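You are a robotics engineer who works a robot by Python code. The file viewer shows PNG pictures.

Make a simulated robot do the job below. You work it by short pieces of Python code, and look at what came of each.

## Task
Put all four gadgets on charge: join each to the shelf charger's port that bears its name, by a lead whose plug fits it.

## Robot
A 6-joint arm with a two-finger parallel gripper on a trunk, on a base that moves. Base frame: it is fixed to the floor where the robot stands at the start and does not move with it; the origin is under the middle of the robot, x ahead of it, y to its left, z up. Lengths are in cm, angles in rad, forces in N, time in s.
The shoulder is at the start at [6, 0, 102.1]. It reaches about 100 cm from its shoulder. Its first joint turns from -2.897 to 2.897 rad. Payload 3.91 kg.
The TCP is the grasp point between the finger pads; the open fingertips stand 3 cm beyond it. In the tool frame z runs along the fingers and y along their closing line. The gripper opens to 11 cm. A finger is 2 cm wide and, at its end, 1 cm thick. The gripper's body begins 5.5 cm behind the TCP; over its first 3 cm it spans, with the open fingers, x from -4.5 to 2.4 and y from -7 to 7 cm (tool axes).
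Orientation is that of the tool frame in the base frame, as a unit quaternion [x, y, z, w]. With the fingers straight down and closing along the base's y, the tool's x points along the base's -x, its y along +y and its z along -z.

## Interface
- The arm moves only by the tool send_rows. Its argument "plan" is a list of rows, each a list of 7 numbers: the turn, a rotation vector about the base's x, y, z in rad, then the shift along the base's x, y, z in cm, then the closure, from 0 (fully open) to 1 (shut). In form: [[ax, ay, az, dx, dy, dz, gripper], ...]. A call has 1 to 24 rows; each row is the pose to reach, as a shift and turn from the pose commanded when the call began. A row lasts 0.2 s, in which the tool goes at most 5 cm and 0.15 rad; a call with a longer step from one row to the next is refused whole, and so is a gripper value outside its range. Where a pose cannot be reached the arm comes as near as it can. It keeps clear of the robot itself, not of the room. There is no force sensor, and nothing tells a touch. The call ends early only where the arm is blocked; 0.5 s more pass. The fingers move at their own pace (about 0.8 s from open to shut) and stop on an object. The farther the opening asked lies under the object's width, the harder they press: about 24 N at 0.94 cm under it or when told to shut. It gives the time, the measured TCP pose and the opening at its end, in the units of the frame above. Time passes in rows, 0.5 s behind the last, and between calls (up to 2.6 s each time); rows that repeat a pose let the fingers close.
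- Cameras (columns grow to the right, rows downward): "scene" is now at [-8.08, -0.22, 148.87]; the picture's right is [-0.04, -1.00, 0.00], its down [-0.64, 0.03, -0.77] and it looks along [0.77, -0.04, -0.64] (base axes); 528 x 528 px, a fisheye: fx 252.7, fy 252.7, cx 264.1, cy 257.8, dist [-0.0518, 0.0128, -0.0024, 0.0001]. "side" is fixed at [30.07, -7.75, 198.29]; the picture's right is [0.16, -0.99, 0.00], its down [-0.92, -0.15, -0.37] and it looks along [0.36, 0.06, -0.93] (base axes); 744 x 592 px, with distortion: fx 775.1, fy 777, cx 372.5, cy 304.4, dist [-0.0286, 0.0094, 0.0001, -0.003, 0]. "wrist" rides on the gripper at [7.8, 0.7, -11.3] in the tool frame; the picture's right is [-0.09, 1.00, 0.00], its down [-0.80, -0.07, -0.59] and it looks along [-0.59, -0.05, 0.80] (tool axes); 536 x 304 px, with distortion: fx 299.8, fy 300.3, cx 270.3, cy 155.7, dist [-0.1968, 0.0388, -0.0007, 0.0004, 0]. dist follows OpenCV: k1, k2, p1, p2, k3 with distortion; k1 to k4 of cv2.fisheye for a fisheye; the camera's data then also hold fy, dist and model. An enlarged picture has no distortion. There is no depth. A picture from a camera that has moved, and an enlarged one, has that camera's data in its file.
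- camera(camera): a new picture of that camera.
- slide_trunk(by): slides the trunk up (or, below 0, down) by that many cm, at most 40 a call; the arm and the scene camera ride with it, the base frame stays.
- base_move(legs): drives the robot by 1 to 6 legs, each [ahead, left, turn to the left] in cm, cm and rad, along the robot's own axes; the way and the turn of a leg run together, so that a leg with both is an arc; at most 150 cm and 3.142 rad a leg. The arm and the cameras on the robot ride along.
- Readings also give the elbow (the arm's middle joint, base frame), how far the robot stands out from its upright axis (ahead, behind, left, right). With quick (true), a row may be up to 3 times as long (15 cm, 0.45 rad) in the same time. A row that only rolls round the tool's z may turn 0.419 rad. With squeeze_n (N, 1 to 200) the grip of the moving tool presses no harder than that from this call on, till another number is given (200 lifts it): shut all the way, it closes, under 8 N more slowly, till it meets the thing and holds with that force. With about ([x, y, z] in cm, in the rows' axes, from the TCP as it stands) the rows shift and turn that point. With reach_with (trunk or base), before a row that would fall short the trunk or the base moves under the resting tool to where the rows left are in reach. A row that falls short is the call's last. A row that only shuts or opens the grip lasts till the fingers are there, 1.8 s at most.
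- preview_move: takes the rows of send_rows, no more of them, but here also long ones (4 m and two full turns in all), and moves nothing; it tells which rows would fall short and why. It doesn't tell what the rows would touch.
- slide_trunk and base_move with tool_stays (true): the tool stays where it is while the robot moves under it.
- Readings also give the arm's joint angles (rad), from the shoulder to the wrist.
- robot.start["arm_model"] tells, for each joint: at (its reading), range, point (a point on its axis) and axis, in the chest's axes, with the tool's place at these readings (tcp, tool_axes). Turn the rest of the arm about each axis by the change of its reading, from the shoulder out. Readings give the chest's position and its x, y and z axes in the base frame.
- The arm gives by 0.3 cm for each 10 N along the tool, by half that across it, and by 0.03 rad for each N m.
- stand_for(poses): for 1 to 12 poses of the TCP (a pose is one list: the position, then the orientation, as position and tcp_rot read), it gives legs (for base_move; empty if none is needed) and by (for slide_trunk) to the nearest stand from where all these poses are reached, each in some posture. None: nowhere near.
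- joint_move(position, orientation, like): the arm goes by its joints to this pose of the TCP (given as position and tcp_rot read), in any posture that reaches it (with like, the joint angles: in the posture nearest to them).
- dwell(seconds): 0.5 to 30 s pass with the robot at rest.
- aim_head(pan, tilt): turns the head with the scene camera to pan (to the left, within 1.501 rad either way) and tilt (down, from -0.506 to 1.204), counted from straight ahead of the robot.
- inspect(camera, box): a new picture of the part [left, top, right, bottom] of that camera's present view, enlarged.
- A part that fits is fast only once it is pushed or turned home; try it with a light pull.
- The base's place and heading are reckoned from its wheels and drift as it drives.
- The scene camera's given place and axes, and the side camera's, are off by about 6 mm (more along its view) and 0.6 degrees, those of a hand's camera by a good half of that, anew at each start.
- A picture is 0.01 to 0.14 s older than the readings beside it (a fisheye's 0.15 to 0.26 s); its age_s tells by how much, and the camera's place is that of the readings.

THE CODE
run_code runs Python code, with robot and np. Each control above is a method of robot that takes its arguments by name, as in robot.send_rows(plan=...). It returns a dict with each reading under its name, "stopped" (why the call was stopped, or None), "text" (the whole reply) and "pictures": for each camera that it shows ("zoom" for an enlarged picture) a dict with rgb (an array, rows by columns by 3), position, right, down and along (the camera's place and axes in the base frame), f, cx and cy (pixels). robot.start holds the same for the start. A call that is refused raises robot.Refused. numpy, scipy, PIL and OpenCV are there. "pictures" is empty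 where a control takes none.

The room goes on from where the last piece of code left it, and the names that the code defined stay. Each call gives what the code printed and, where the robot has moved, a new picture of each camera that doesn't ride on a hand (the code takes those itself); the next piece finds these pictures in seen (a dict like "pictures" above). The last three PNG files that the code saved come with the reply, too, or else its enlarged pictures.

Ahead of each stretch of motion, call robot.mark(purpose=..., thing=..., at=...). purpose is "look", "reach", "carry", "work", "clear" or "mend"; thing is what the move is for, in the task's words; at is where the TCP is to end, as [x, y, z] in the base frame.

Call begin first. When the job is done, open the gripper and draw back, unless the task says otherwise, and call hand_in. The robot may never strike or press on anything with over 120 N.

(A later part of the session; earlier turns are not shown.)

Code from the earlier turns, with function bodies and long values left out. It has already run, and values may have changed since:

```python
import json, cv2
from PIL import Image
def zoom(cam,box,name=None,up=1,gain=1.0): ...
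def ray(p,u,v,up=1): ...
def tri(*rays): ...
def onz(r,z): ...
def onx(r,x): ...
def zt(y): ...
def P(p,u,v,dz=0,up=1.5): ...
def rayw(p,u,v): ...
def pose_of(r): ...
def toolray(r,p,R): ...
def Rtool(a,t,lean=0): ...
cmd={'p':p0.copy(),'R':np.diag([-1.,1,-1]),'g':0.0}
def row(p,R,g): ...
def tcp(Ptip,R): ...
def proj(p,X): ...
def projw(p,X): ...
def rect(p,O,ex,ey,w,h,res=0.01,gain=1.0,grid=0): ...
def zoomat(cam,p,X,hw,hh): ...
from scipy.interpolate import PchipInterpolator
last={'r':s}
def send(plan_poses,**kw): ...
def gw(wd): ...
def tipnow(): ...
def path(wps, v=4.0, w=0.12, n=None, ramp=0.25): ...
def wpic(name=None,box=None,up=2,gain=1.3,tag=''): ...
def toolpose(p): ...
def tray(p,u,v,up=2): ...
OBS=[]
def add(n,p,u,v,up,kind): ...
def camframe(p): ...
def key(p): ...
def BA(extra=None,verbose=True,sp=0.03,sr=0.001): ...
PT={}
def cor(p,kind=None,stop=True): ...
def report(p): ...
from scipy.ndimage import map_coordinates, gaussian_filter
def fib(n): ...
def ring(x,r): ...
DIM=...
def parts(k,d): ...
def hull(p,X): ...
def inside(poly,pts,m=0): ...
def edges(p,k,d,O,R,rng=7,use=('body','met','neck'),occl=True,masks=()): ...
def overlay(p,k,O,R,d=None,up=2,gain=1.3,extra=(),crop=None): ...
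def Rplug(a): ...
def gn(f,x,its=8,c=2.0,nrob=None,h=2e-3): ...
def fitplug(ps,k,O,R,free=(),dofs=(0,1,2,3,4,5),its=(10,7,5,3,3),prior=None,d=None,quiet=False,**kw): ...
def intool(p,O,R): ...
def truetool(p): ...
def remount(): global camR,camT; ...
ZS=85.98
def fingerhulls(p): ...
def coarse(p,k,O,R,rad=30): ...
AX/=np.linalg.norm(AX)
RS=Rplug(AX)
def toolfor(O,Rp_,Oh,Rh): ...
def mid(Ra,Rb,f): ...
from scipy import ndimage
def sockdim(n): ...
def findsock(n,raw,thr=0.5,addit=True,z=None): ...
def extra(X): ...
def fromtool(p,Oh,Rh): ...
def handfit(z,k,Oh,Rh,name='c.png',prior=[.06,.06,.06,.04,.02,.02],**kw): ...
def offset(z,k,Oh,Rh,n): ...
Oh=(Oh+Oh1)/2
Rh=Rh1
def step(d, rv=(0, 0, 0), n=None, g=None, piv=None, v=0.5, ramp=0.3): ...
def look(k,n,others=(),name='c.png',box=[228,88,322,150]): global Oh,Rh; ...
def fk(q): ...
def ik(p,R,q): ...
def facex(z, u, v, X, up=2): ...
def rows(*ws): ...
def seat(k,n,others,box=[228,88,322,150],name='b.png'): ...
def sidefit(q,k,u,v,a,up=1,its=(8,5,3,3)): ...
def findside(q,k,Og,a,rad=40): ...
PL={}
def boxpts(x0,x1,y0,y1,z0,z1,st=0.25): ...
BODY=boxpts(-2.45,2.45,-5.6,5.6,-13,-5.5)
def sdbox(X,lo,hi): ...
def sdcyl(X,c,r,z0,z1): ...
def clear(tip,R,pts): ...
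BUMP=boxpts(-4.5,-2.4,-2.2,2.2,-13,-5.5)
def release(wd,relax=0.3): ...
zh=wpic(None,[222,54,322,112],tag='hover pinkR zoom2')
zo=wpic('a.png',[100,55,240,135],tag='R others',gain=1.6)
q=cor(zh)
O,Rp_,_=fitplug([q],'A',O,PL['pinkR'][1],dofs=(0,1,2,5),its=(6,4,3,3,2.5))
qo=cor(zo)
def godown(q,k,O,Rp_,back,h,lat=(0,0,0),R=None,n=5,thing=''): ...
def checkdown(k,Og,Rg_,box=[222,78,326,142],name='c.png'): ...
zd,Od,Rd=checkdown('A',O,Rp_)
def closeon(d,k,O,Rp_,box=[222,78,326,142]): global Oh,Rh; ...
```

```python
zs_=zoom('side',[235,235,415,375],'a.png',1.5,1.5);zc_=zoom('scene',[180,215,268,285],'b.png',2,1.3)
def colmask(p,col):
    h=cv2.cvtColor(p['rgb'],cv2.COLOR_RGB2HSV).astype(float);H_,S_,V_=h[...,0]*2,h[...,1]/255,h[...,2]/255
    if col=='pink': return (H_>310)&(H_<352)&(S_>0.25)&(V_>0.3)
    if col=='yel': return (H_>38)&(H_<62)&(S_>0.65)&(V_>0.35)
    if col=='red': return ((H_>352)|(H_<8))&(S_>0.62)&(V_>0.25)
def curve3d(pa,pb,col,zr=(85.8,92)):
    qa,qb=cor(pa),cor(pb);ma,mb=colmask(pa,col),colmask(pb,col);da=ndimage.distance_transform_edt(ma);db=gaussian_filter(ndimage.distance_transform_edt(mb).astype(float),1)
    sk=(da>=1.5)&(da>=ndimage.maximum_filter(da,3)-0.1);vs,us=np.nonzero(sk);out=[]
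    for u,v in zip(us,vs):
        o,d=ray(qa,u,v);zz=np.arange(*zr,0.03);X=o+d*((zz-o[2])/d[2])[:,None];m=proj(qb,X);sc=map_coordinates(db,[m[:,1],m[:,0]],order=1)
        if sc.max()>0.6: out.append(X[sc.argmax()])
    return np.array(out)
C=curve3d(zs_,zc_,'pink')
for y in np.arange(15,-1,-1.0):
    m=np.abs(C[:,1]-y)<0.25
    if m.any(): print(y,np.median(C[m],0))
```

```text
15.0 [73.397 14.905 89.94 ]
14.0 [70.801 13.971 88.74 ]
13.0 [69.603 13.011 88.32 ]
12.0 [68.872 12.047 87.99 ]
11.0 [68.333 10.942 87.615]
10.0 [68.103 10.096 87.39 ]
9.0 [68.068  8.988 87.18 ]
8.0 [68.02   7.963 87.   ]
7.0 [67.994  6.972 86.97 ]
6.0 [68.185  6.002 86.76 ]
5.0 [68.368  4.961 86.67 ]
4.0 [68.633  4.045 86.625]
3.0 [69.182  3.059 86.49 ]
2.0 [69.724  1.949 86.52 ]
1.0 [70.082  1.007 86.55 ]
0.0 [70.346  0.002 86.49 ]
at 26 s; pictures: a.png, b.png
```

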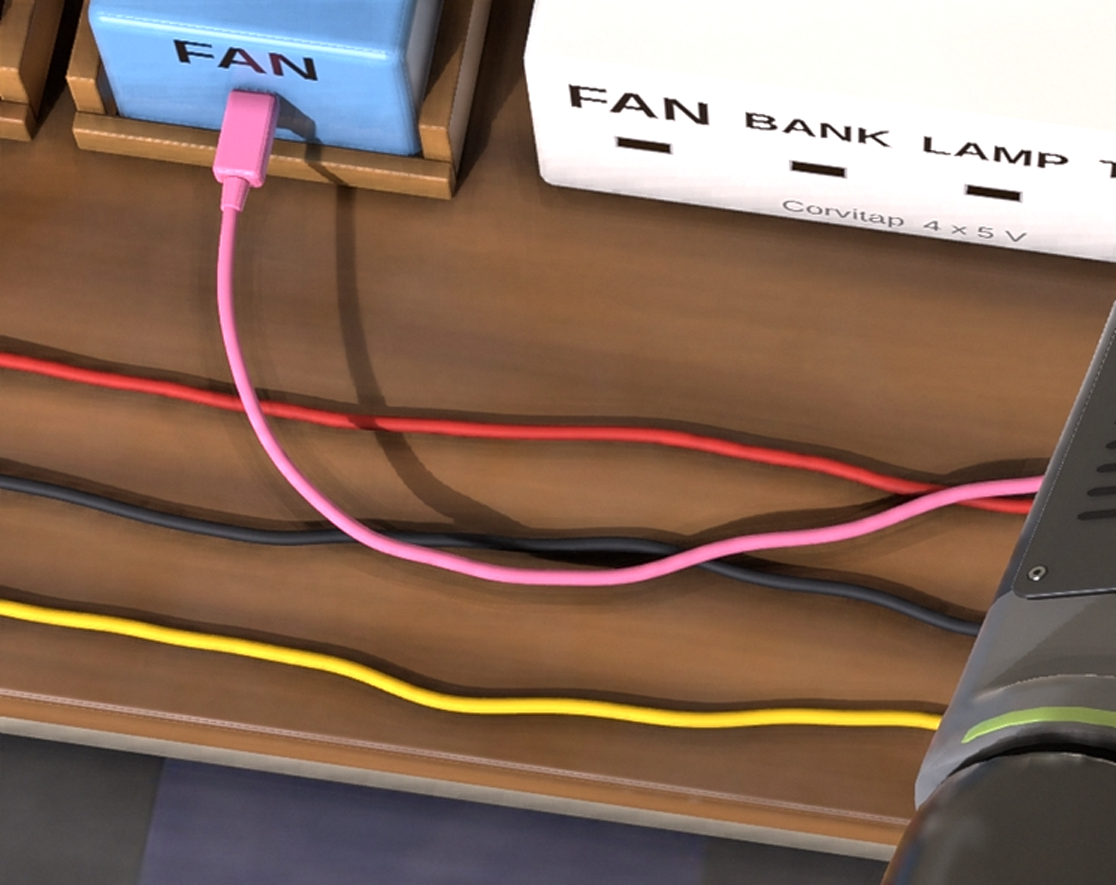

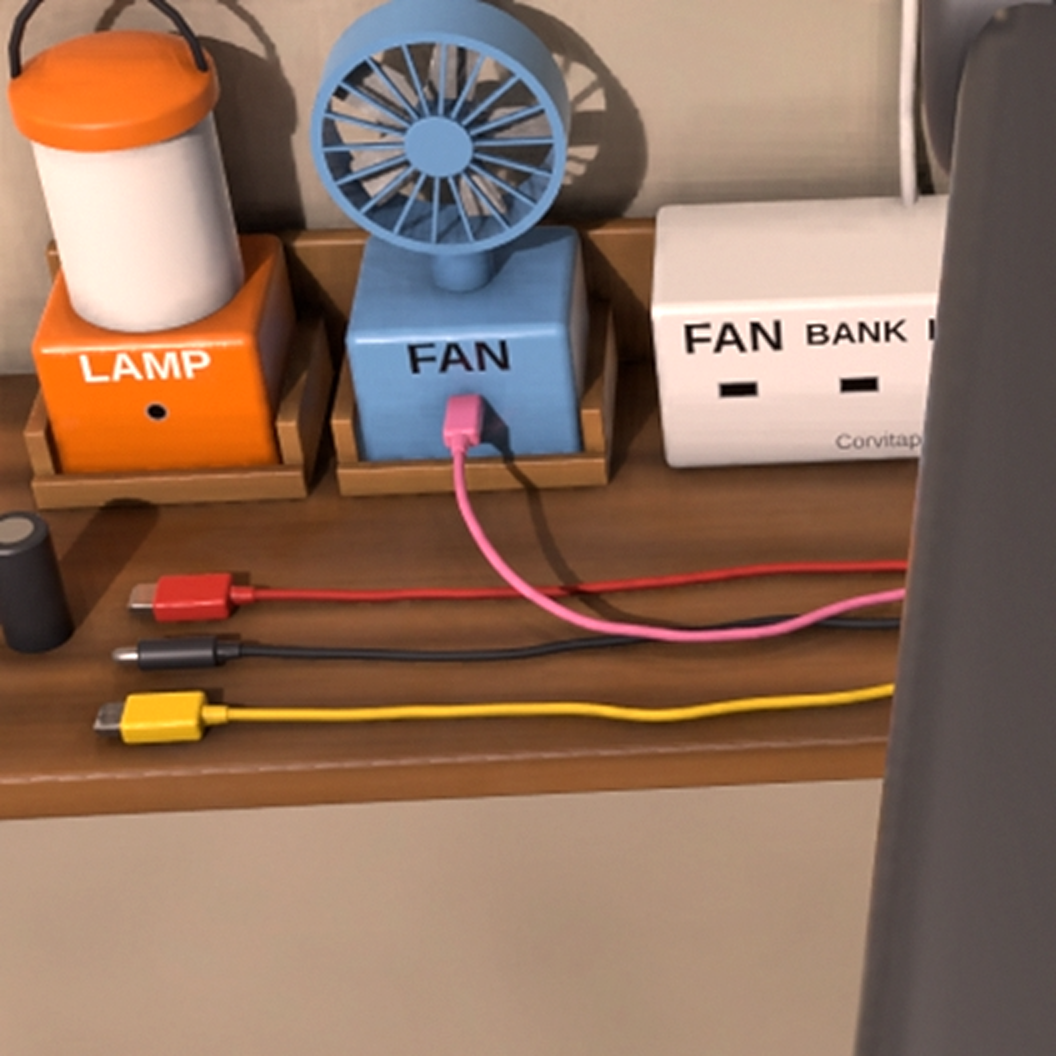

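```python
from scipy.optimize import minimize
def edgex(y): return 63.05-0.0165*np.asarray(y)
def rodsolve(X,endA,endB,L=49.0,ell=7.0,fr=0.6):
    n=len(X)-1;h=L/n;EI=ell**3;X0=X.copy()
    fix=np.array([endA[0],endA[0]+endA[1]*h,endB[0]+endB[1]*h,endB[0]])
    touch=((X0[:,2]<ZS+0.35)&(X0[:,0]>edgex(X0[:,1])))
    def E(x):
        Y=np.vstack([fix[:2],x.reshape(-1,3),fix[2:]]);g=np.zeros_like(Y)
        d=np.diff(Y,axis=0);l=np.linalg.norm(d,axis=1);ks=3000.;e=0.5*ks*((l-h)**2).sum();f=(ks*(l-h)/l)[:,None]*d;g[1:]+=f;g[:-1]-=f
        c=Y[2:]-2*Y[1:-1]+Y[:-2];kb=EI/h**3;e+=0.5*kb*(c**2).sum();g[2:]+=kb*c;g[1:-1]-=2*kb*c;g[:-2]+=kb*c
        e+=h*Y[:,2].sum();g[:,2]+=h
        for Z,wgt in ((Y,None),):
            pz=ZS+0.2-Z[:,2];px=Z[:,0]-edgex(Z[:,1])+0.2;m=(pz>0)&(px>0)&(pz<3);pen=np.minimum(pz,px)*m;e+=150*(pen**2).sum();g[:,2]-=300*pen*(pz<=px);g[:,0]+=300*pen*(pz>px)
            pw=np.maximum(Z[:,0]-78,0)*(Z[:,2]<101);e+=150*(pw**2).sum();g[:,0]+=300*pw
        dd=(Y-X0)[:,:2];sm=np.sqrt((dd**2).sum(1)+0.01);e+=(fr*h*touch*sm).sum();g[:,:2]+=(fr*h*touch/sm)[:,None]*dd
        return e,g[2:-2].ravel()
    r_=minimize(E,X[2:-2].ravel(),jac=True,method='L-BFGS-B',options=dict(maxiter=1500))
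    return np.vstack([fix[:2],r_.x.reshape(-1,3),fix[2:]])
def simcarry(pl,k,Oh,Rh,endA,X,every=1):
    out=[]
    for p_,R_,g_ in pl[::every]+pl[-1:]:
        a=R_@Rh[:,0];nk=p_+R_@Oh-a*(DIM[k]['L']+0.75);X=rodsolve(X,endA,(nk,-a));out.append(X)
    return out
def drawsim(outs,name):
    W=np.full((640,1500,3),255,np.uint8);sc=9
    for j,X in enumerate(outs):
        col=tuple(int(c) for c in cv2.applyColorMap(np.uint8([[255*j/max(1,len(outs)-1)]]),cv2.COLORMAP_JET)[0,0][::-1])
        cv2.polylines(W,[np.c_[350-X[:,1]*sc,30+(82-X[:,0])*sc].astype(np.int32)],False,col,1,cv2.LINE_AA)
        for q_ in X[(X[:,2]<ZS+0.45)&(X[:,0]>edgex(X[:,1]))]: cv2.circle(W,(int(350-q_[1]*sc),int(30+(82-q_[0])*sc)),3,col,-1)
        cv2.polylines(W,[np.c_[800+(X[:,0]-45)*sc,420-(X[:,2]-86)*sc].astype(np.int32)],False,col,1,cv2.LINE_AA)
    for x,c in ((63,(0,0,0)),(65.7,(200,200,0)),(68.9,(90,90,90)),(72.1,(255,0,0))): cv2.line(W,(0,int(30+(82-x)*sc)),(700,int(30+(82-x)*sc)),c)
    cv2.line(W,(800+18*sc,420),(800+42*sc,420),(0,0,0));return W[:560,:1250]
endA=(PT['gFAN']-AX*3.15,-AX)
n=33;tt=np.linspace(0,1,n+1);ys=[15.4,15,13,8,0,-8,-18,-25.9];xs=[75.5,72.5,69.5,68,70.3,75,76.5,75.8];zs=[89.6,89.4,88.3,87,86.5,86.2,86.2,86.4]
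cp=np.c_[xs,ys,zs];sl=np.r_[0,np.cumsum(np.linalg.norm(np.diff(cp,axis=0),axis=1))];X=PchipInterpolator(sl/sl[-1],cp)(tt);print(sl[-1])
tp,Rt=toolfor(PT['cFAN']-AX*(0.85+1.3),RS,Oh,Rh);R1=cmd['R'];t0=tipnow()
cands={'low':[(t0-3*R1[:,2],R1,1),((73,-16,94),mid(R1,Rt,0.35),1),((72,-3,95),mid(R1,Rt,0.85),1),((72.5,5,91),Rt,1),(tp,Rt,1)],
 'high':[(t0-3*R1[:,2],R1,1),((73,-19,100),mid(R1,Rt,0.15),1),((72.5,-7,107),mid(R1,Rt,0.6),1),((72.5,4,103),Rt,1),((73,5.4,91.5),Rt,1),(tp,Rt,1)]}
Ws=[]
for k_,wps in cands.items():
    pl=path(wps,v=3,w=0.12,ramp=0.15);outs=simcarry(pl,'A',Oh,Rh,endA,X);Ws.append(drawsim(outs,''));print(k_,len(pl))
Image.fromarray(np.vstack(Ws)).save('a.png')
```

```text
47.8500872693136
low 20
high 26
at 26 s; pictures: a.png
```

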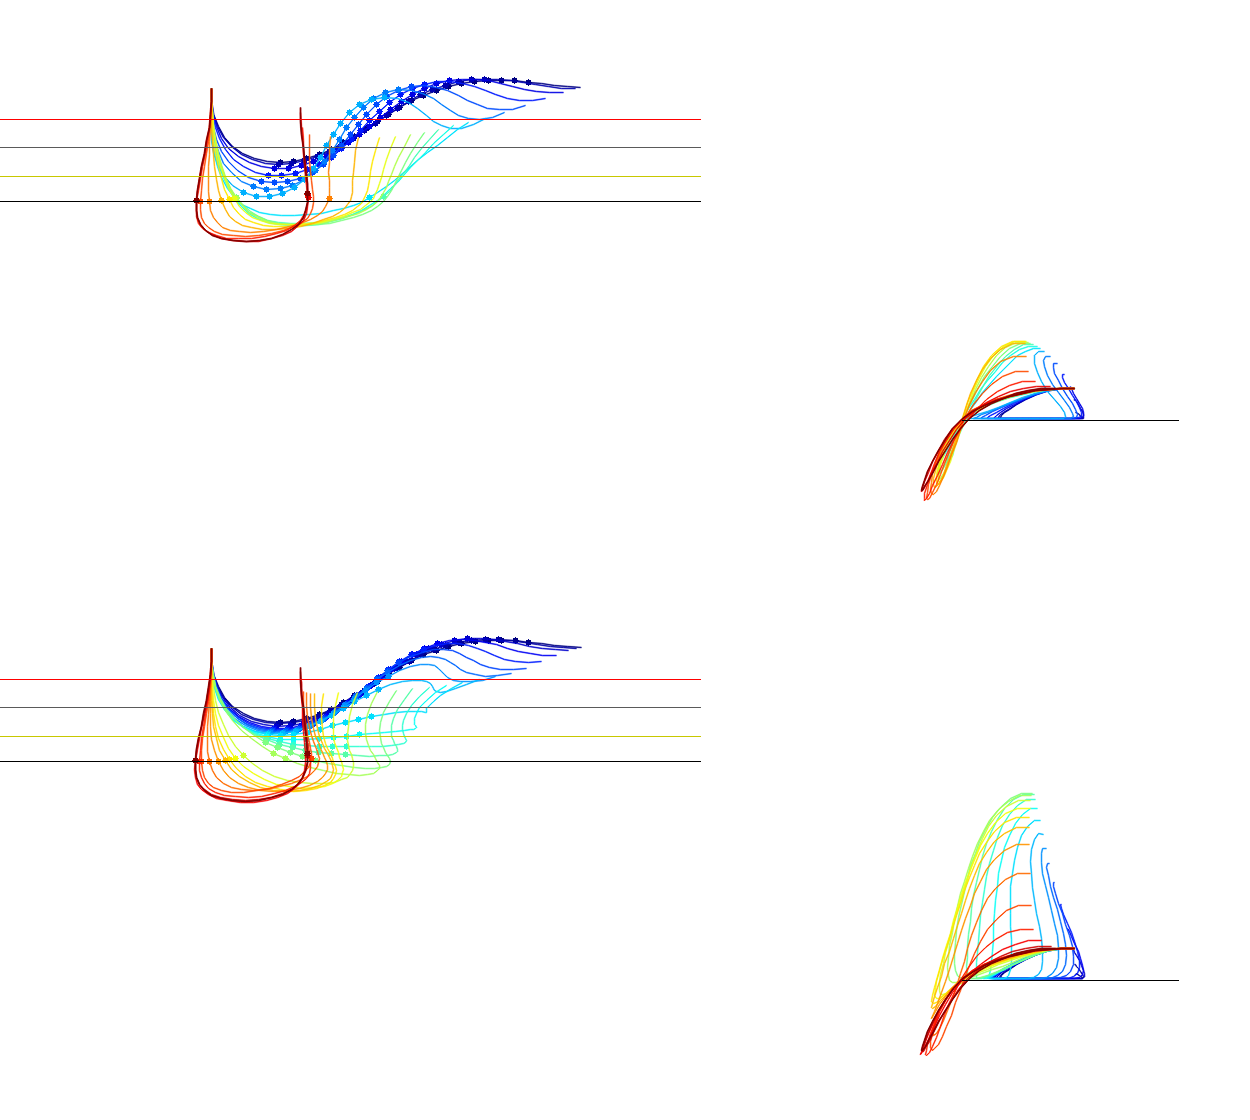

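```python
rodsolve.__defaults__=(47.7,7.0,0.6)
def evalsim(outs,endA):
    for j,Y in enumerate(outs):
        t=np.gradient(Y,axis=0);t/=np.linalg.norm(t,axis=1)[:,None];dx=Y[:,0]-edgex(Y[:,1])
        m=(dx>0.8)&(dx<4);i=np.where(m)[0]
        s_=''
        if len(i): k_=i[Y[i,2].argmin()];s_='lowest over yellow lane z-%.1f y %.0f par %.2f'%(Y[k_,2]-ZS,Y[k_,1],abs(t[k_,1]))
        print(j,'end',np.round(Y[-1],0),'chord %.1f'%np.linalg.norm(Y[-1]-Y[0]),'stretch %.2f'%(np.linalg.norm(np.diff(Y,axis=0),axis=1).sum()-47.7),s_)
cands={'arc':[(t0-3*R1[:,2],R1,1),((67,-23.5,98),mid(R1,Rt,0.03),1),((57,-17,102),mid(R1,Rt,0.2),1),((57,-5,100),mid(R1,Rt,0.65),1),((65,4,94),Rt,1),((72,5.4,90.3),Rt,1),(tp,Rt,1)]}
Ws=[]
for k_,wps in cands.items():
    pl=path(wps,v=3.5,w=0.12,ramp=0.15);outs=simcarry(pl,'A',Oh,Rh,endA,X);Ws.append(drawsim(outs,''));print(k_,len(pl));evalsim(outs,endA)
Image.fromarray(np.vstack(Ws)).save('a.png')
```

```text
arc 27
0 end [ 76. -26.  87.] chord 41.2 stretch -0.04 
1 end [ 76. -25.  88.] chord 40.5 stretch -0.11 
2 end [ 75. -24.  90.] chord 39.7 stretch -0.11 
3 end [ 74. -24.  92.] chord 39.0 stretch -0.08 
4 end [ 71. -23.  95.] chord 38.8 stretch -0.06 
5 end [ 69. -22.  97.] chord 38.8 stretch -0.05 
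6 end [ 66. -21.  98.] chord 38.7 stretch -0.06 lowest over yellow lane z-5.4 y -13 par 0.55
7 end [ 62. -19. 100.] chord 38.7 stretch -0.05 lowest over yellow lane z-0.5 y -5 par 0.93
8 end [ 59. -18. 101.] chord 38.8 stretch -0.04 lowest over yellow lane z-0.2 y 1 par 0.96
9 end [ 57. -16. 102.] chord 38.4 stretch -0.02 lowest over yellow lane z-0.2 y 1 par 0.88
10 end [ 56. -14. 102.] chord 37.2 stretch -0.03 lowest over yellow lane z-0.2 y 3 par 0.86
11 end [ 56. -12. 102.] chord 35.8 stretch -0.02 lowest over yellow lane z-0.3 y 6 par 0.83
12 end [ 56. -10. 101.] chord 34.5 stretch 0.02 lowest over yellow lane z-0.6 y 10 par 0.66
13 end [ 56.  -9. 101.] chord 33.2 stretch 0.02 lowest over yellow lane z-0.6 y 11 par 0.56
14 end [ 56.  -7. 101.] chord 31.9 stretch 0.03 lowest over yellow lane z-0.2 y 12 par 0.48
15 end [ 55.  -5. 100.] chord 30.6 stretch 0.02 lowest over yellow lane z-0.1 y 12 par 0.45
16 end [ 55.  -3. 100.] chord 29.4 stretch 0.02 lowest over yellow lane z-0.1 y 12 par 0.42
17 end [56. -2. 99.] chord 27.4 stretch 0.01 lowest over yellow lane z-0.8 y 13 par 0.34
18 end [58.  0. 97.] chord 24.7 stretch -0.00 lowest over yellow lane z-0.9 y 14 par 0.28
19 end [60.  2. 96.] chord 21.8 stretch -0.01 lowest over yellow lane z-0.9 y 15 par 0.17
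20 end [62.  3. 95.] chord 18.9 stretch -0.02 lowest over yellow lane z-1.0 y 16 par 0.05
21 end [64.  4. 93.] chord 16.4 stretch -0.02 lowest over yellow lane z-1.0 y 16 par 0.05
22 end [67.  5. 91.] chord 13.6 stretch -0.02 lowest over yellow lane z-1.0 y 17 par 0.14
23 end [70.  5. 90.] chord 11.7 stretch -0.01 lowest over yellow lane z-1.0 y 17 par 0.15
24 end [72.  5. 90.] chord 10.7 stretch 0.02 lowest over yellow lane z-0.4 y 5 par 0.00
25 end [73.  5. 90.] chord 10.3 stretch -0.03 lowest over yellow lane z-1.0 y 17 par 0.14
26 end [73.  5. 90.] chord 10.2 stretch 0.02 lowest over yellow lane z-0.2 y 5 par 0.02
27 end [73.  5. 90.] chord 10.2 stretch 0.02 lowest over yellow lane z-0.2 y 5 par 0.02
at 26 s; pictures: a.png
```

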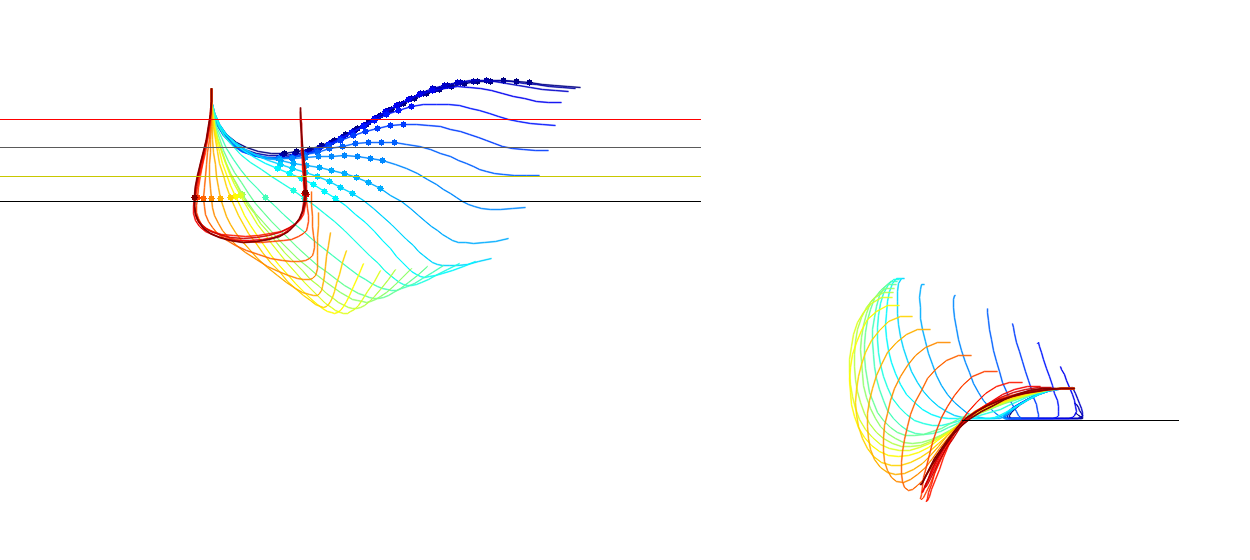

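```python
cands={'arc':[(t0-2.5*R1[:,2],R1,1),((69,-27.3,97),mid(R1,Rt,0.0),1),((58,-21,101),mid(R1,Rt,0.15),1),((57,-7,98.5),mid(R1,Rt,0.6),1),((65,3.5,93.5),Rt,1),((72,5.4,90.3),Rt,1),(tp,Rt,1)]}
Ws=[]
for k_,wps in cands.items():
    pl=path(wps,v=4.0,w=0.135,ramp=0.15);outs=simcarry(pl,'A',Oh,Rh,endA,X);Ws.append(drawsim(outs,''));print(k_,len(pl));evalsim(outs,endA)
Image.fromarray(np.vstack(Ws)).save('a.png')
print([round(min(list(clear(a+3*b[:,2],b,np.r_[BODY,BUMP]).values())+[9]),1) for a,b,c in pl])
print(robot.preview_move(plan=[row(*q) for q in pl[:24]])['text'])
```

```text
arc 24
0 end [ 76. -26.  87.] chord 41.0 stretch -0.05 
1 end [ 75. -25.  88.] chord 40.2 stretch -0.11 
2 end [ 75. -25.  91.] chord 40.2 stretch -0.01 
3 end [ 72. -25.  94.] chord 40.8 stretch 0.04 
4 end [ 70. -25.  96.] chord 41.7 stretch 0.10 
5 end [ 66. -25.  98.] chord 42.1 stretch 0.13 lowest over yellow lane z-4.6 y -13 par 0.80
6 end [ 62. -23. 100.] chord 41.9 stretch 0.12 lowest over yellow lane z-0.3 y -0 par 0.96
7 end [ 59. -20. 101.] chord 41.2 stretch 0.09 lowest over yellow lane z-0.2 y 3 par 0.94
8 end [ 57. -18. 101.] chord 39.9 stretch 0.03 lowest over yellow lane z-0.2 y 3 par 0.90
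9 end [ 57. -16. 101.] chord 38.2 stretch -0.01 lowest over yellow lane z-0.2 y 6 par 0.87
10 end [ 56. -14. 100.] chord 36.3 stretch 0.01 lowest over yellow lane z-0.5 y 8 par 0.79
11 end [ 56. -11. 100.] chord 34.4 stretch 0.02 lowest over yellow lane z-0.6 y 11 par 0.62
12 end [56. -9. 99.] chord 32.6 stretch 0.02 lowest over yellow lane z-0.7 y 11 par 0.54
13 end [55. -6. 98.] chord 30.9 stretch 0.02 lowest over yellow lane z-0.1 y 12 par 0.44
14 end [56. -4. 98.] chord 29.2 stretch 0.01 lowest over yellow lane z-0.1 y 12 par 0.40
15 end [57. -2. 97.] chord 26.9 stretch 0.00 lowest over yellow lane z-0.9 y 13 par 0.33
16 end [58.  0. 96.] chord 24.1 stretch -0.01 lowest over yellow lane z-0.9 y 14 par 0.24
17 end [60.  2. 95.] chord 21.2 stretch -0.01 lowest over yellow lane z-0.9 y 15 par 0.14
18 end [62.  3. 94.] chord 18.4 stretch -0.02 lowest over yellow lane z-1.0 y 16 par 0.04
19 end [65.  4. 92.] chord 15.4 stretch -0.02 lowest over yellow lane z-1.0 y 16 par 0.08
20 end [69.  5. 90.] chord 12.3 stretch -0.02 lowest over yellow lane z-1.0 y 17 par 0.15
21 end [71.  5. 90.] chord 10.9 stretch -0.01 lowest over yellow lane z-1.0 y 17 par 0.15
22 end [73.  5. 90.] chord 10.3 stretch -0.03 lowest over yellow lane z-1.0 y 17 par 0.13
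23 end [73.  5. 90.] chord 10.2 stretch 0.02 lowest over yellow lane z-0.2 y 5 par 0.02
24 end [73.  5. 90.] chord 10.2 stretch 0.02 lowest over yellow lane z-0.2 y 5 par 0.02
[0.5, 1.2, 1.7, 9, 9, 9, 9, 9, 9, 9, 9, 9, 9, 9, 9, 9, 9, 9, 9, 9, 9, 9, 9, 9]
every row is in reach
at 26 s; pictures: scene, side, a.png
```

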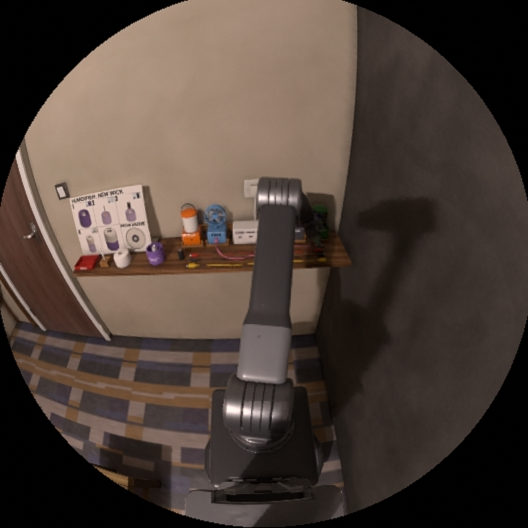

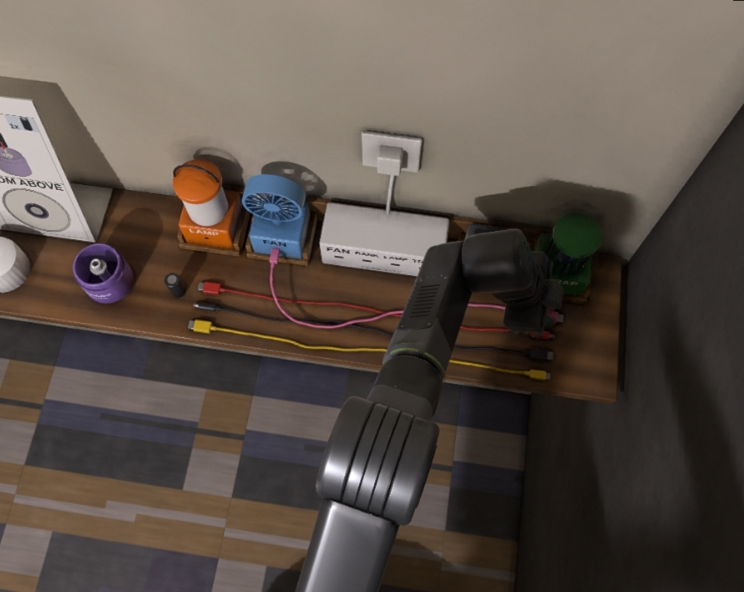

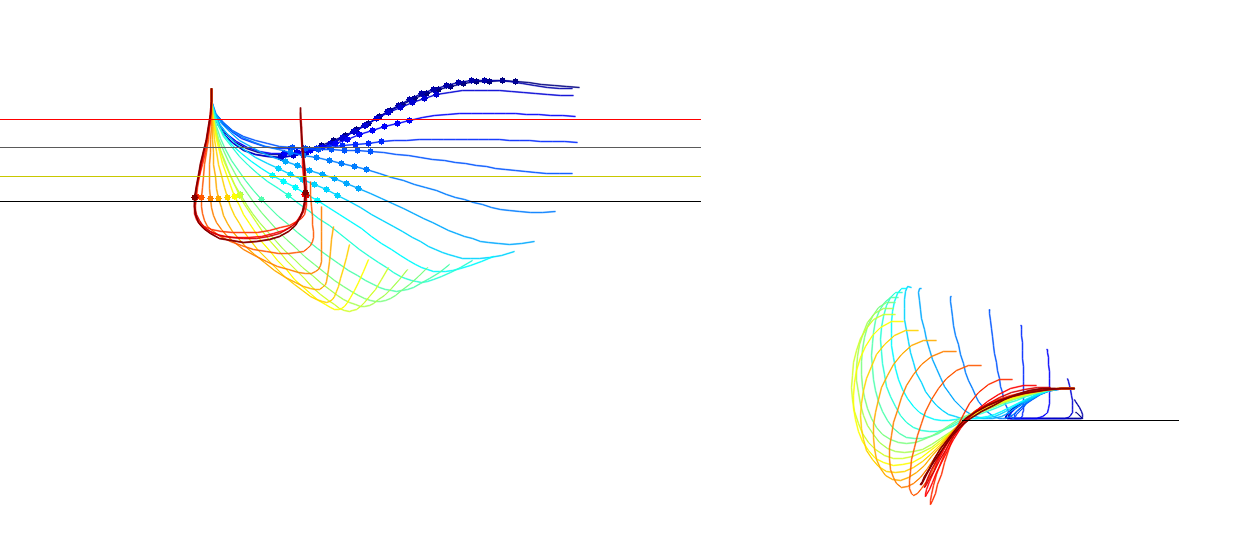

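```python
robot.mark(purpose='carry',thing='large plug of the pink lead to the charger port FAN',at=list(tcp(tp,Rt)))
r=send(pl)
z,a,b,e,rv=look('A','cFAN',('cTRAP','cLAMP','cBANK','cFAN'),box=[222,84,326,160])
wpic('a.png',tag='pre cFAN');
```

```text
t 31.1 stopped None tip [75.453  5.454 89.697] err [ 0.115 -0.066 -0.058] rot [ 0.005 -0.002 -0.001] w 1.61
view 41 look cFAN
cam-derived tip [75.608  5.473 89.83 ] err [ 0.275 -0.036  0.079] rot [ 0.003 -0.003 -0.002]
cTRAP off [-0.002  0.097  0.17 ] size [1.315 0.56 ]
cLAMP off [-0.001  0.067  0.175] size [1.315 0.56 ]
cBANK off [-0.     0.02   0.177] size [1.29  0.565]
cFAN off [-0.     0.007  0.185] size [1.315 0.56 ]
stop corr [-0.078  0.002 -0.079 -0.     0.001 -0.   ]
view 42 plug cFAN
A O [76.951  5.477 89.459] axis [1.    0.006 0.006] roll 0.0 n 227 med 0.32 {}
in hand [-1.145 -0.063  3.903] turn [-0.002 -0.004 -0.008] tip moved [ 0.062 -0.012 -0.05 ]
tip - socket (along, left, up) [-1.127 -0.055 -0.037] roll,pitch,yaw [ 0.002 -0.002 -0.002]
tip - socket (along, left, up) [-1.065 -0.068 -0.086] roll,pitch,yaw [ 0.    -0.006 -0.01 ]
view 43 pre cFAN
at 31 s; pictures: scene, side, c.png, b.png, a.png
```

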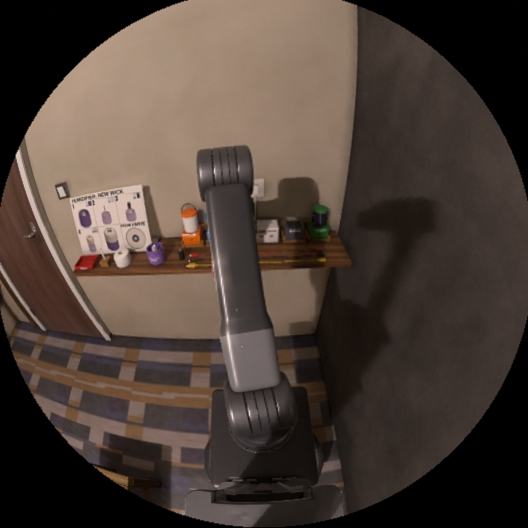

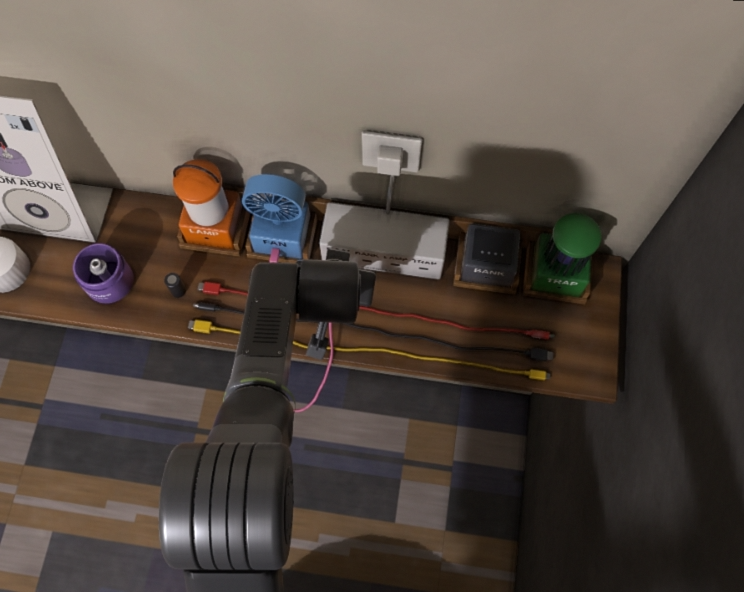

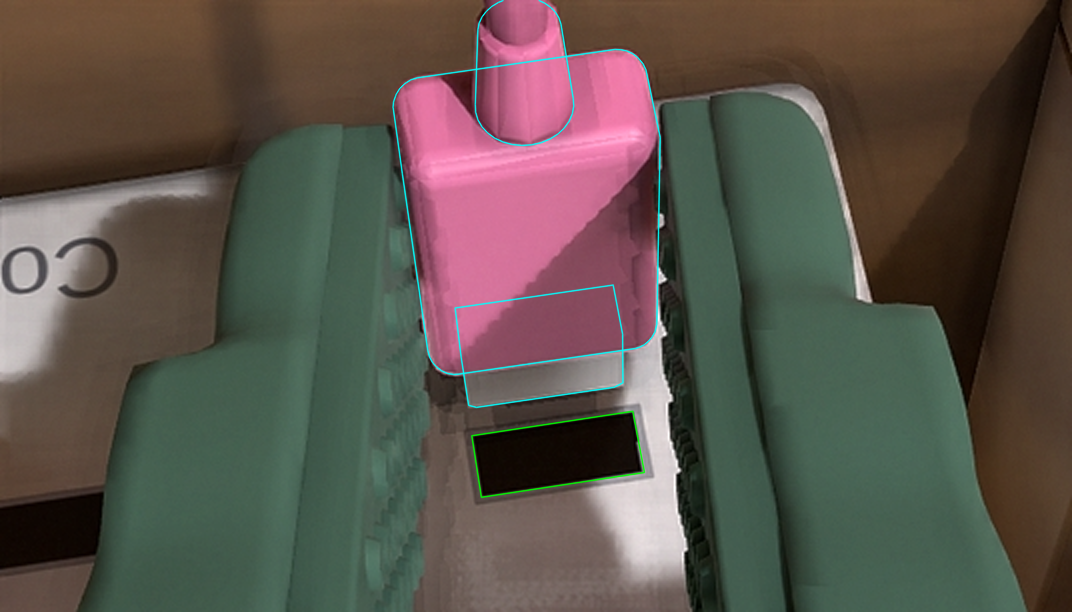

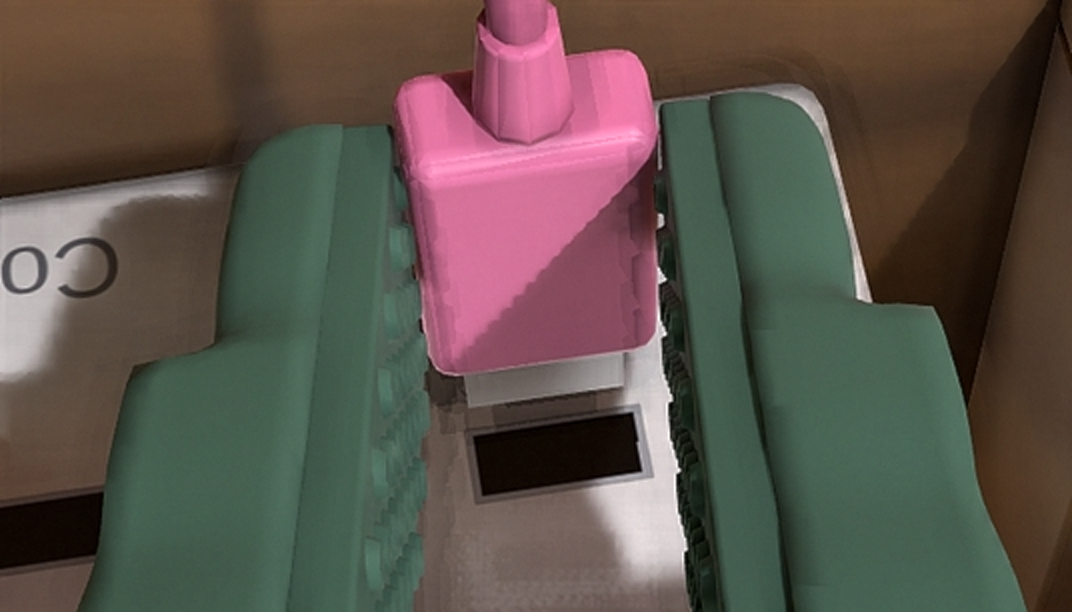

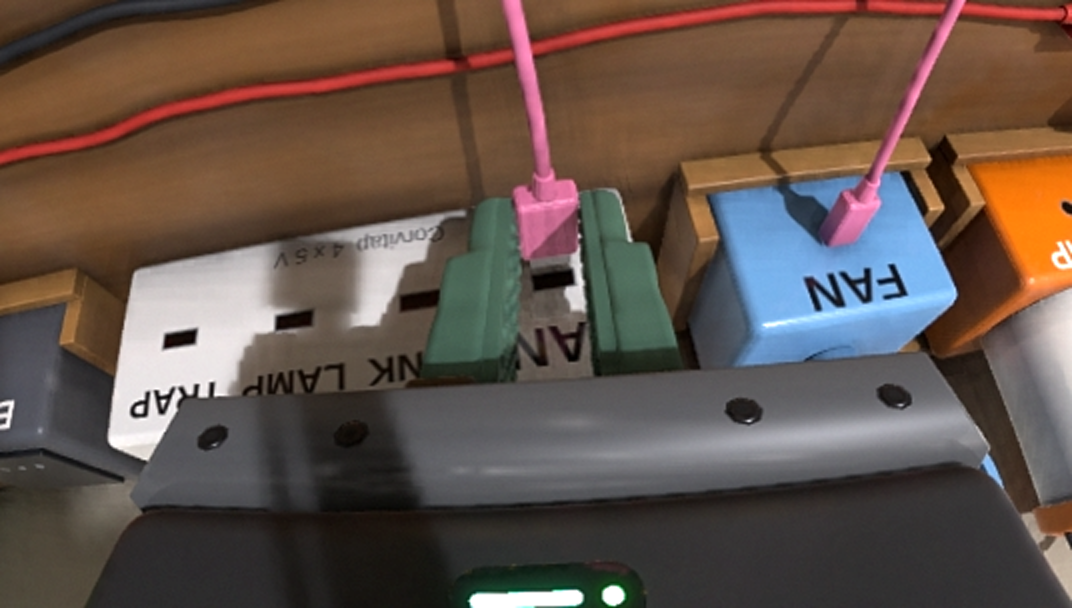

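```python
def dropobs(n,raw):
    OBS[:]=[o for o in OBS if not(o[0]==n and o[4]=='wrist' and key(o[1])==key(raw))]
dropobs('cBANK',z)
wp=step((0.85,0.06,0.045))
robot.mark(purpose='carry',thing='large plug of the pink lead to the charger port FAN',at=list(tcp(wp[0],wp[1])))
r=send(path([wp],n=3,ramp=0.3))
z,a,b,e,rv=look('A','cFAN',('cTRAP','cLAMP'),box=[222,84,326,160])
```

```text
t 32.7 stopped None tip [76.273  5.644 89.847] err [0.086 0.05  0.047] rot [ 0.005 -0.002 -0.001] w 1.61
view 44 look cFAN
cam-derived tip [76.418  5.653 89.874] err [0.236 0.07  0.079] rot [ 0.001  0.    -0.002]
cTRAP off [-0.002  0.112  0.05 ] size [1.315 0.56 ]
cLAMP off [-0.001  0.075  0.05 ] size [1.31 0.56]
stop corr [-0.047 -0.019 -0.002 -0.     0.    -0.001]
view 45 plug cFAN
A O [77.702  5.624 89.654] axis [ 1.     0.011 -0.005] roll -0.009 n 212 med 0.23 {}
in hand [-1.086 -0.059  3.801] turn [-0.01   0.005 -0.003] tip moved [-0.037 -0.012  0.005]
tip - socket (along, left, up) [-0.282  0.073  0.088] roll,pitch,yaw [ 0.001  0.    -0.002]
tip - socket (along, left, up) [-0.319  0.061  0.094] roll,pitch,yaw [-0.009  0.005 -0.006]
at 33 s; pictures: scene, side, a.png, c.png, b.png
```

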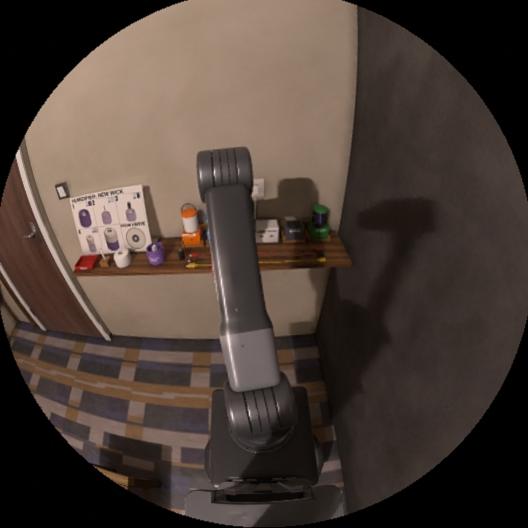

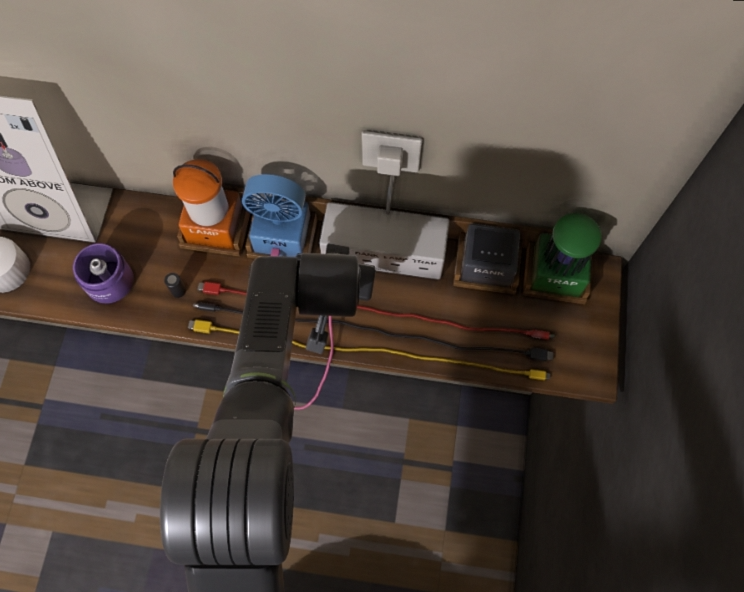

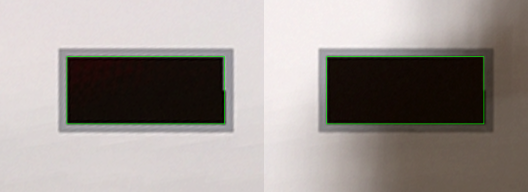

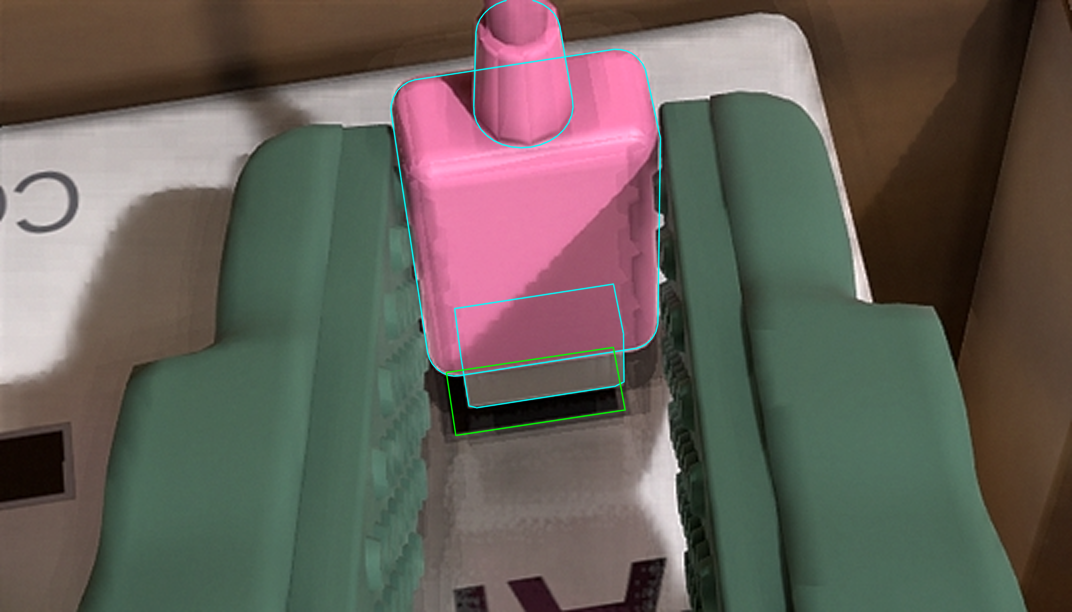

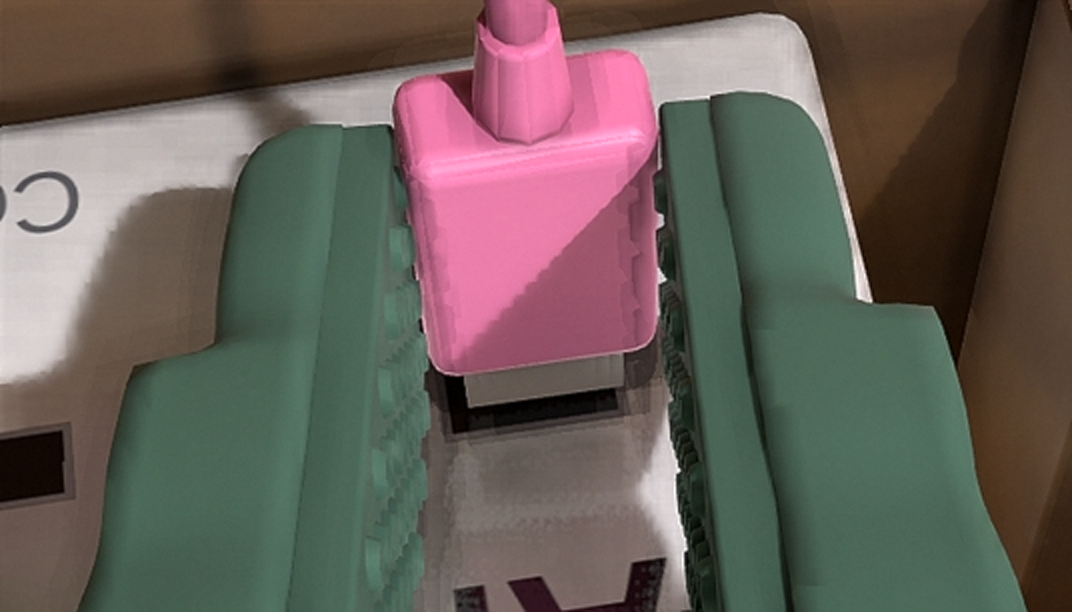

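```python
w1=step((0.15,-0.09,-0.08));w2=step((0.7,-0.09,-0.08))
robot.mark(purpose='work',thing='push the pink plug into the charger port FAN',at=list(tcp(w2[0],w2[1])))
r=send(rows(w1,step((0.42,-0.09,-0.08)),w2))
z=seat('A','cFAN',('cTRAP','cLAMP'),box=[222,84,326,160])
```

```text
t 33.6 stopped None tip [76.767  5.617 89.707] err [-0.105  0.108 -0.003] rot [ 0.003  0.005 -0.003] w 1.6
view 46 seat cFAN
cam-derived tip [76.754  5.615 89.673] err [-0.13   0.11  -0.042] rot [ 0.002  0.004 -0.003]
cTRAP off [ 0.001 -0.08  -0.15 ] size [1.33 0.57]
cLAMP off [ 0.001 -0.04  -0.147] size [1.33  0.565]
view 47 seat cFAN
tip - socket (along, left, up) [ 0.184  0.057 -0.023] roll,pitch,yaw [ 0.001  0.003 -0.002]
at 34 s; pictures: scene, side, b.png
```

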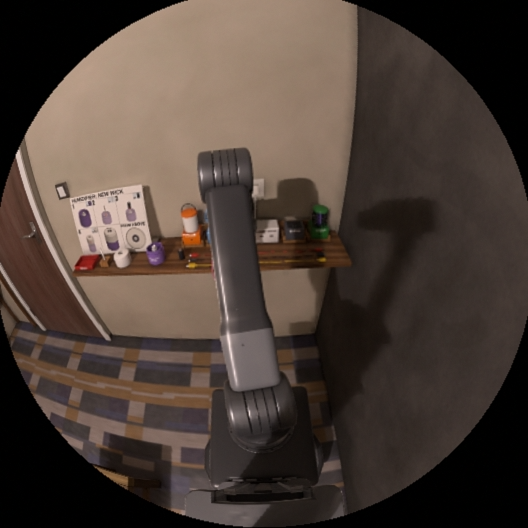

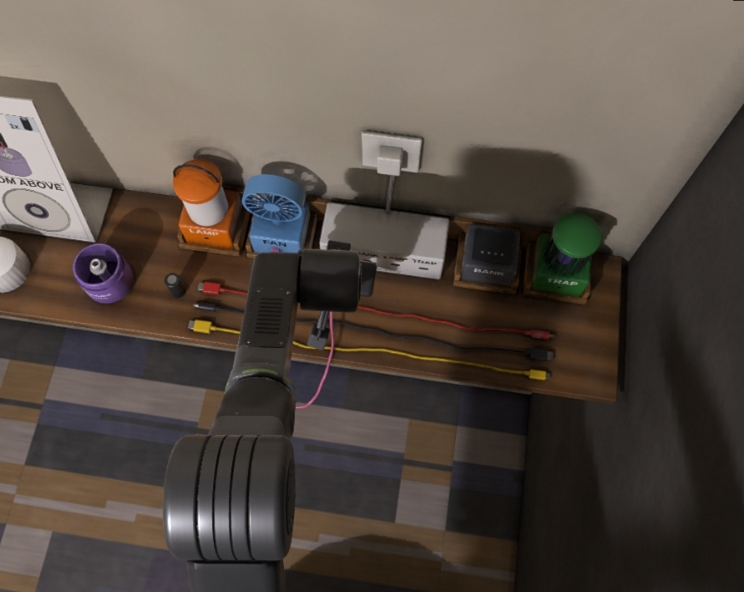

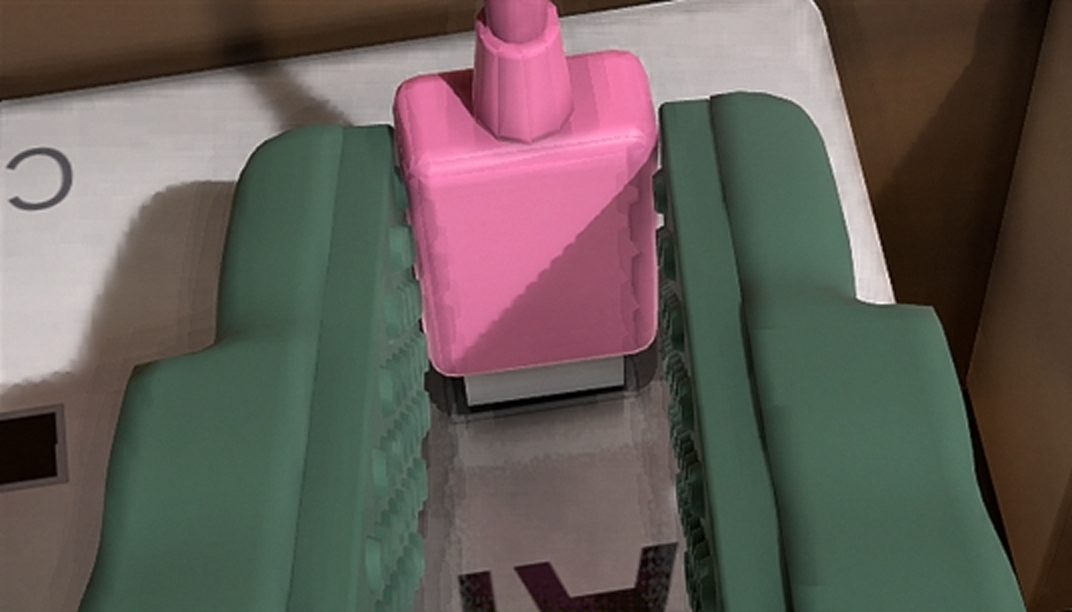

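```python
w2=step((0.8,-0.05,0))
robot.mark(purpose='work',thing='push the pink plug into the charger port FAN',at=list(tcp(w2[0],w2[1])))
r=send(rows(step((0.25,-0.05,0)),step((0.55,-0.05,0)),w2))
z=seat('A','cFAN',('cTRAP','cLAMP'),box=[222,84,326,160])
```

```text
t 34.5 stopped None tip [77.416  5.386 89.773] err [-0.246 -0.095  0.067] rot [0.004 0.008 0.002] w 1.6
view 48 seat cFAN
cam-derived tip [77.334  5.492 89.741] err [-0.35   0.024  0.026] rot [0.004 0.01  0.002]
cTRAP off [ 0.002 -0.13  -0.097] size [1.33  0.565]
cLAMP off [ 0.002 -0.092 -0.095] size [1.335 0.57 ]
view 49 seat cFAN
tip - socket (along, left, up) [ 0.762 -0.014 -0.004] roll,pitch,yaw [0.004 0.009 0.003]
at 35 s; pictures: scene, side, b.png
```

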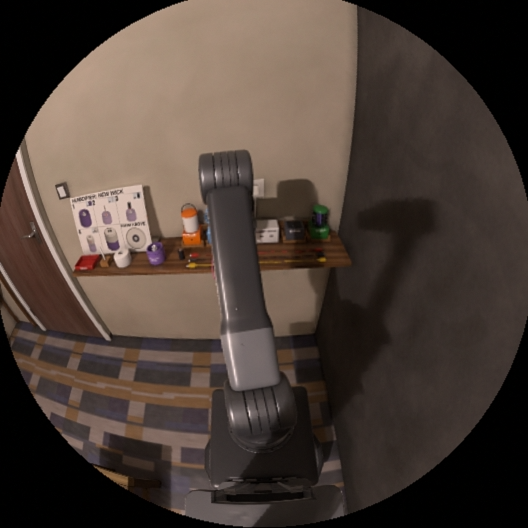

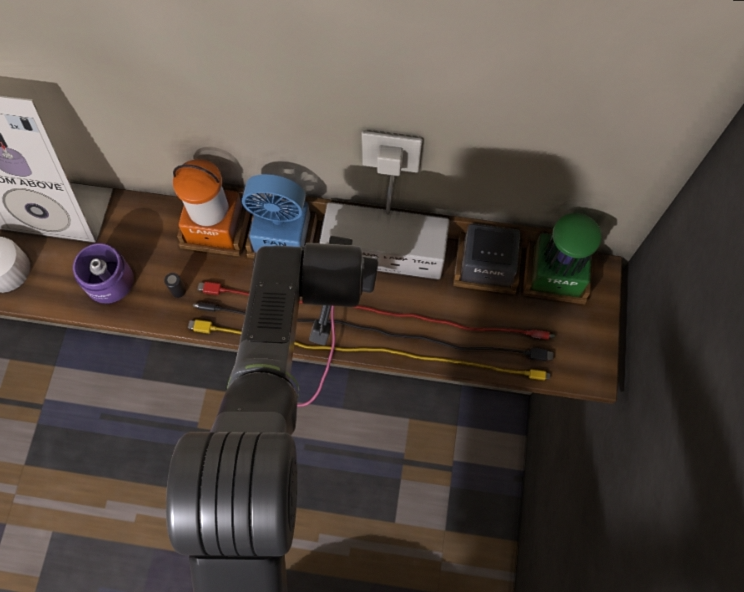

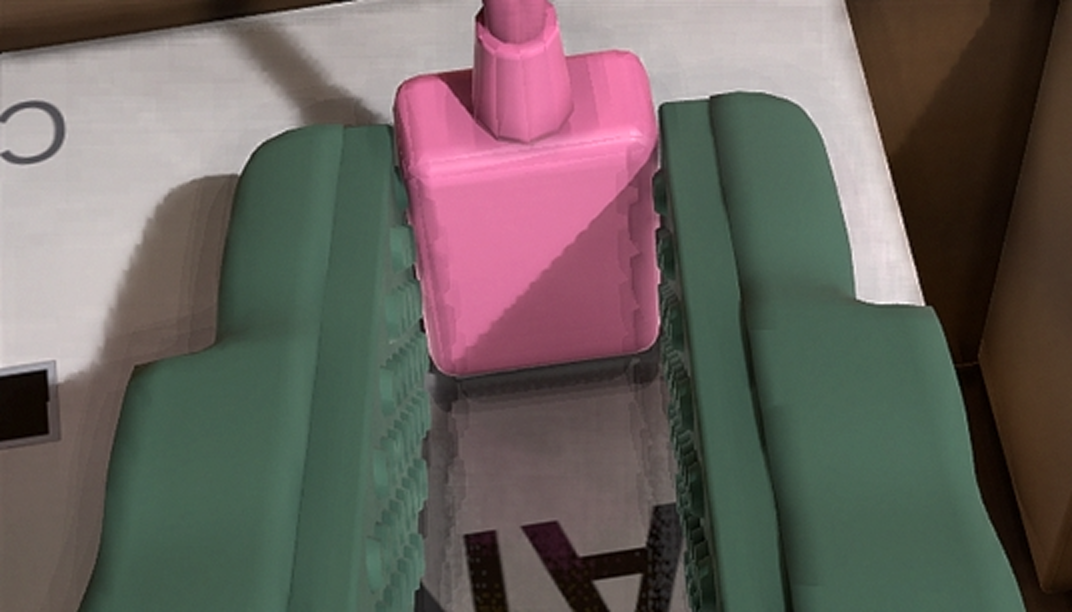

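```python
w2=step((0.35,0,0))
r=send(rows(step((0.2,0,0)),w2))
z=seat('A','cFAN',('cTRAP','cLAMP'),box=[222,84,326,160])
```

```text
t 35.1 stopped None tip [77.494  5.455 89.821] err [-0.496 -0.031  0.127] rot [0.004 0.017 0.   ] w 1.6
view 50 seat cFAN
cam-derived tip [77.561  5.615 89.72 ] err [-0.473  0.142  0.005] rot [ 0.001  0.016 -0.002]
cTRAP off [-0.002  0.115 -0.007] size [1.32  0.565]
cLAMP off [-0.002  0.11  -0.007] size [1.32  0.565]
view 51 seat cFAN
tip - socket (along, left, up) [ 0.912 -0.038 -0.057] roll,pitch,yaw [ 0.001  0.016 -0.003]
at 35 s; pictures: scene, side, b.png
```

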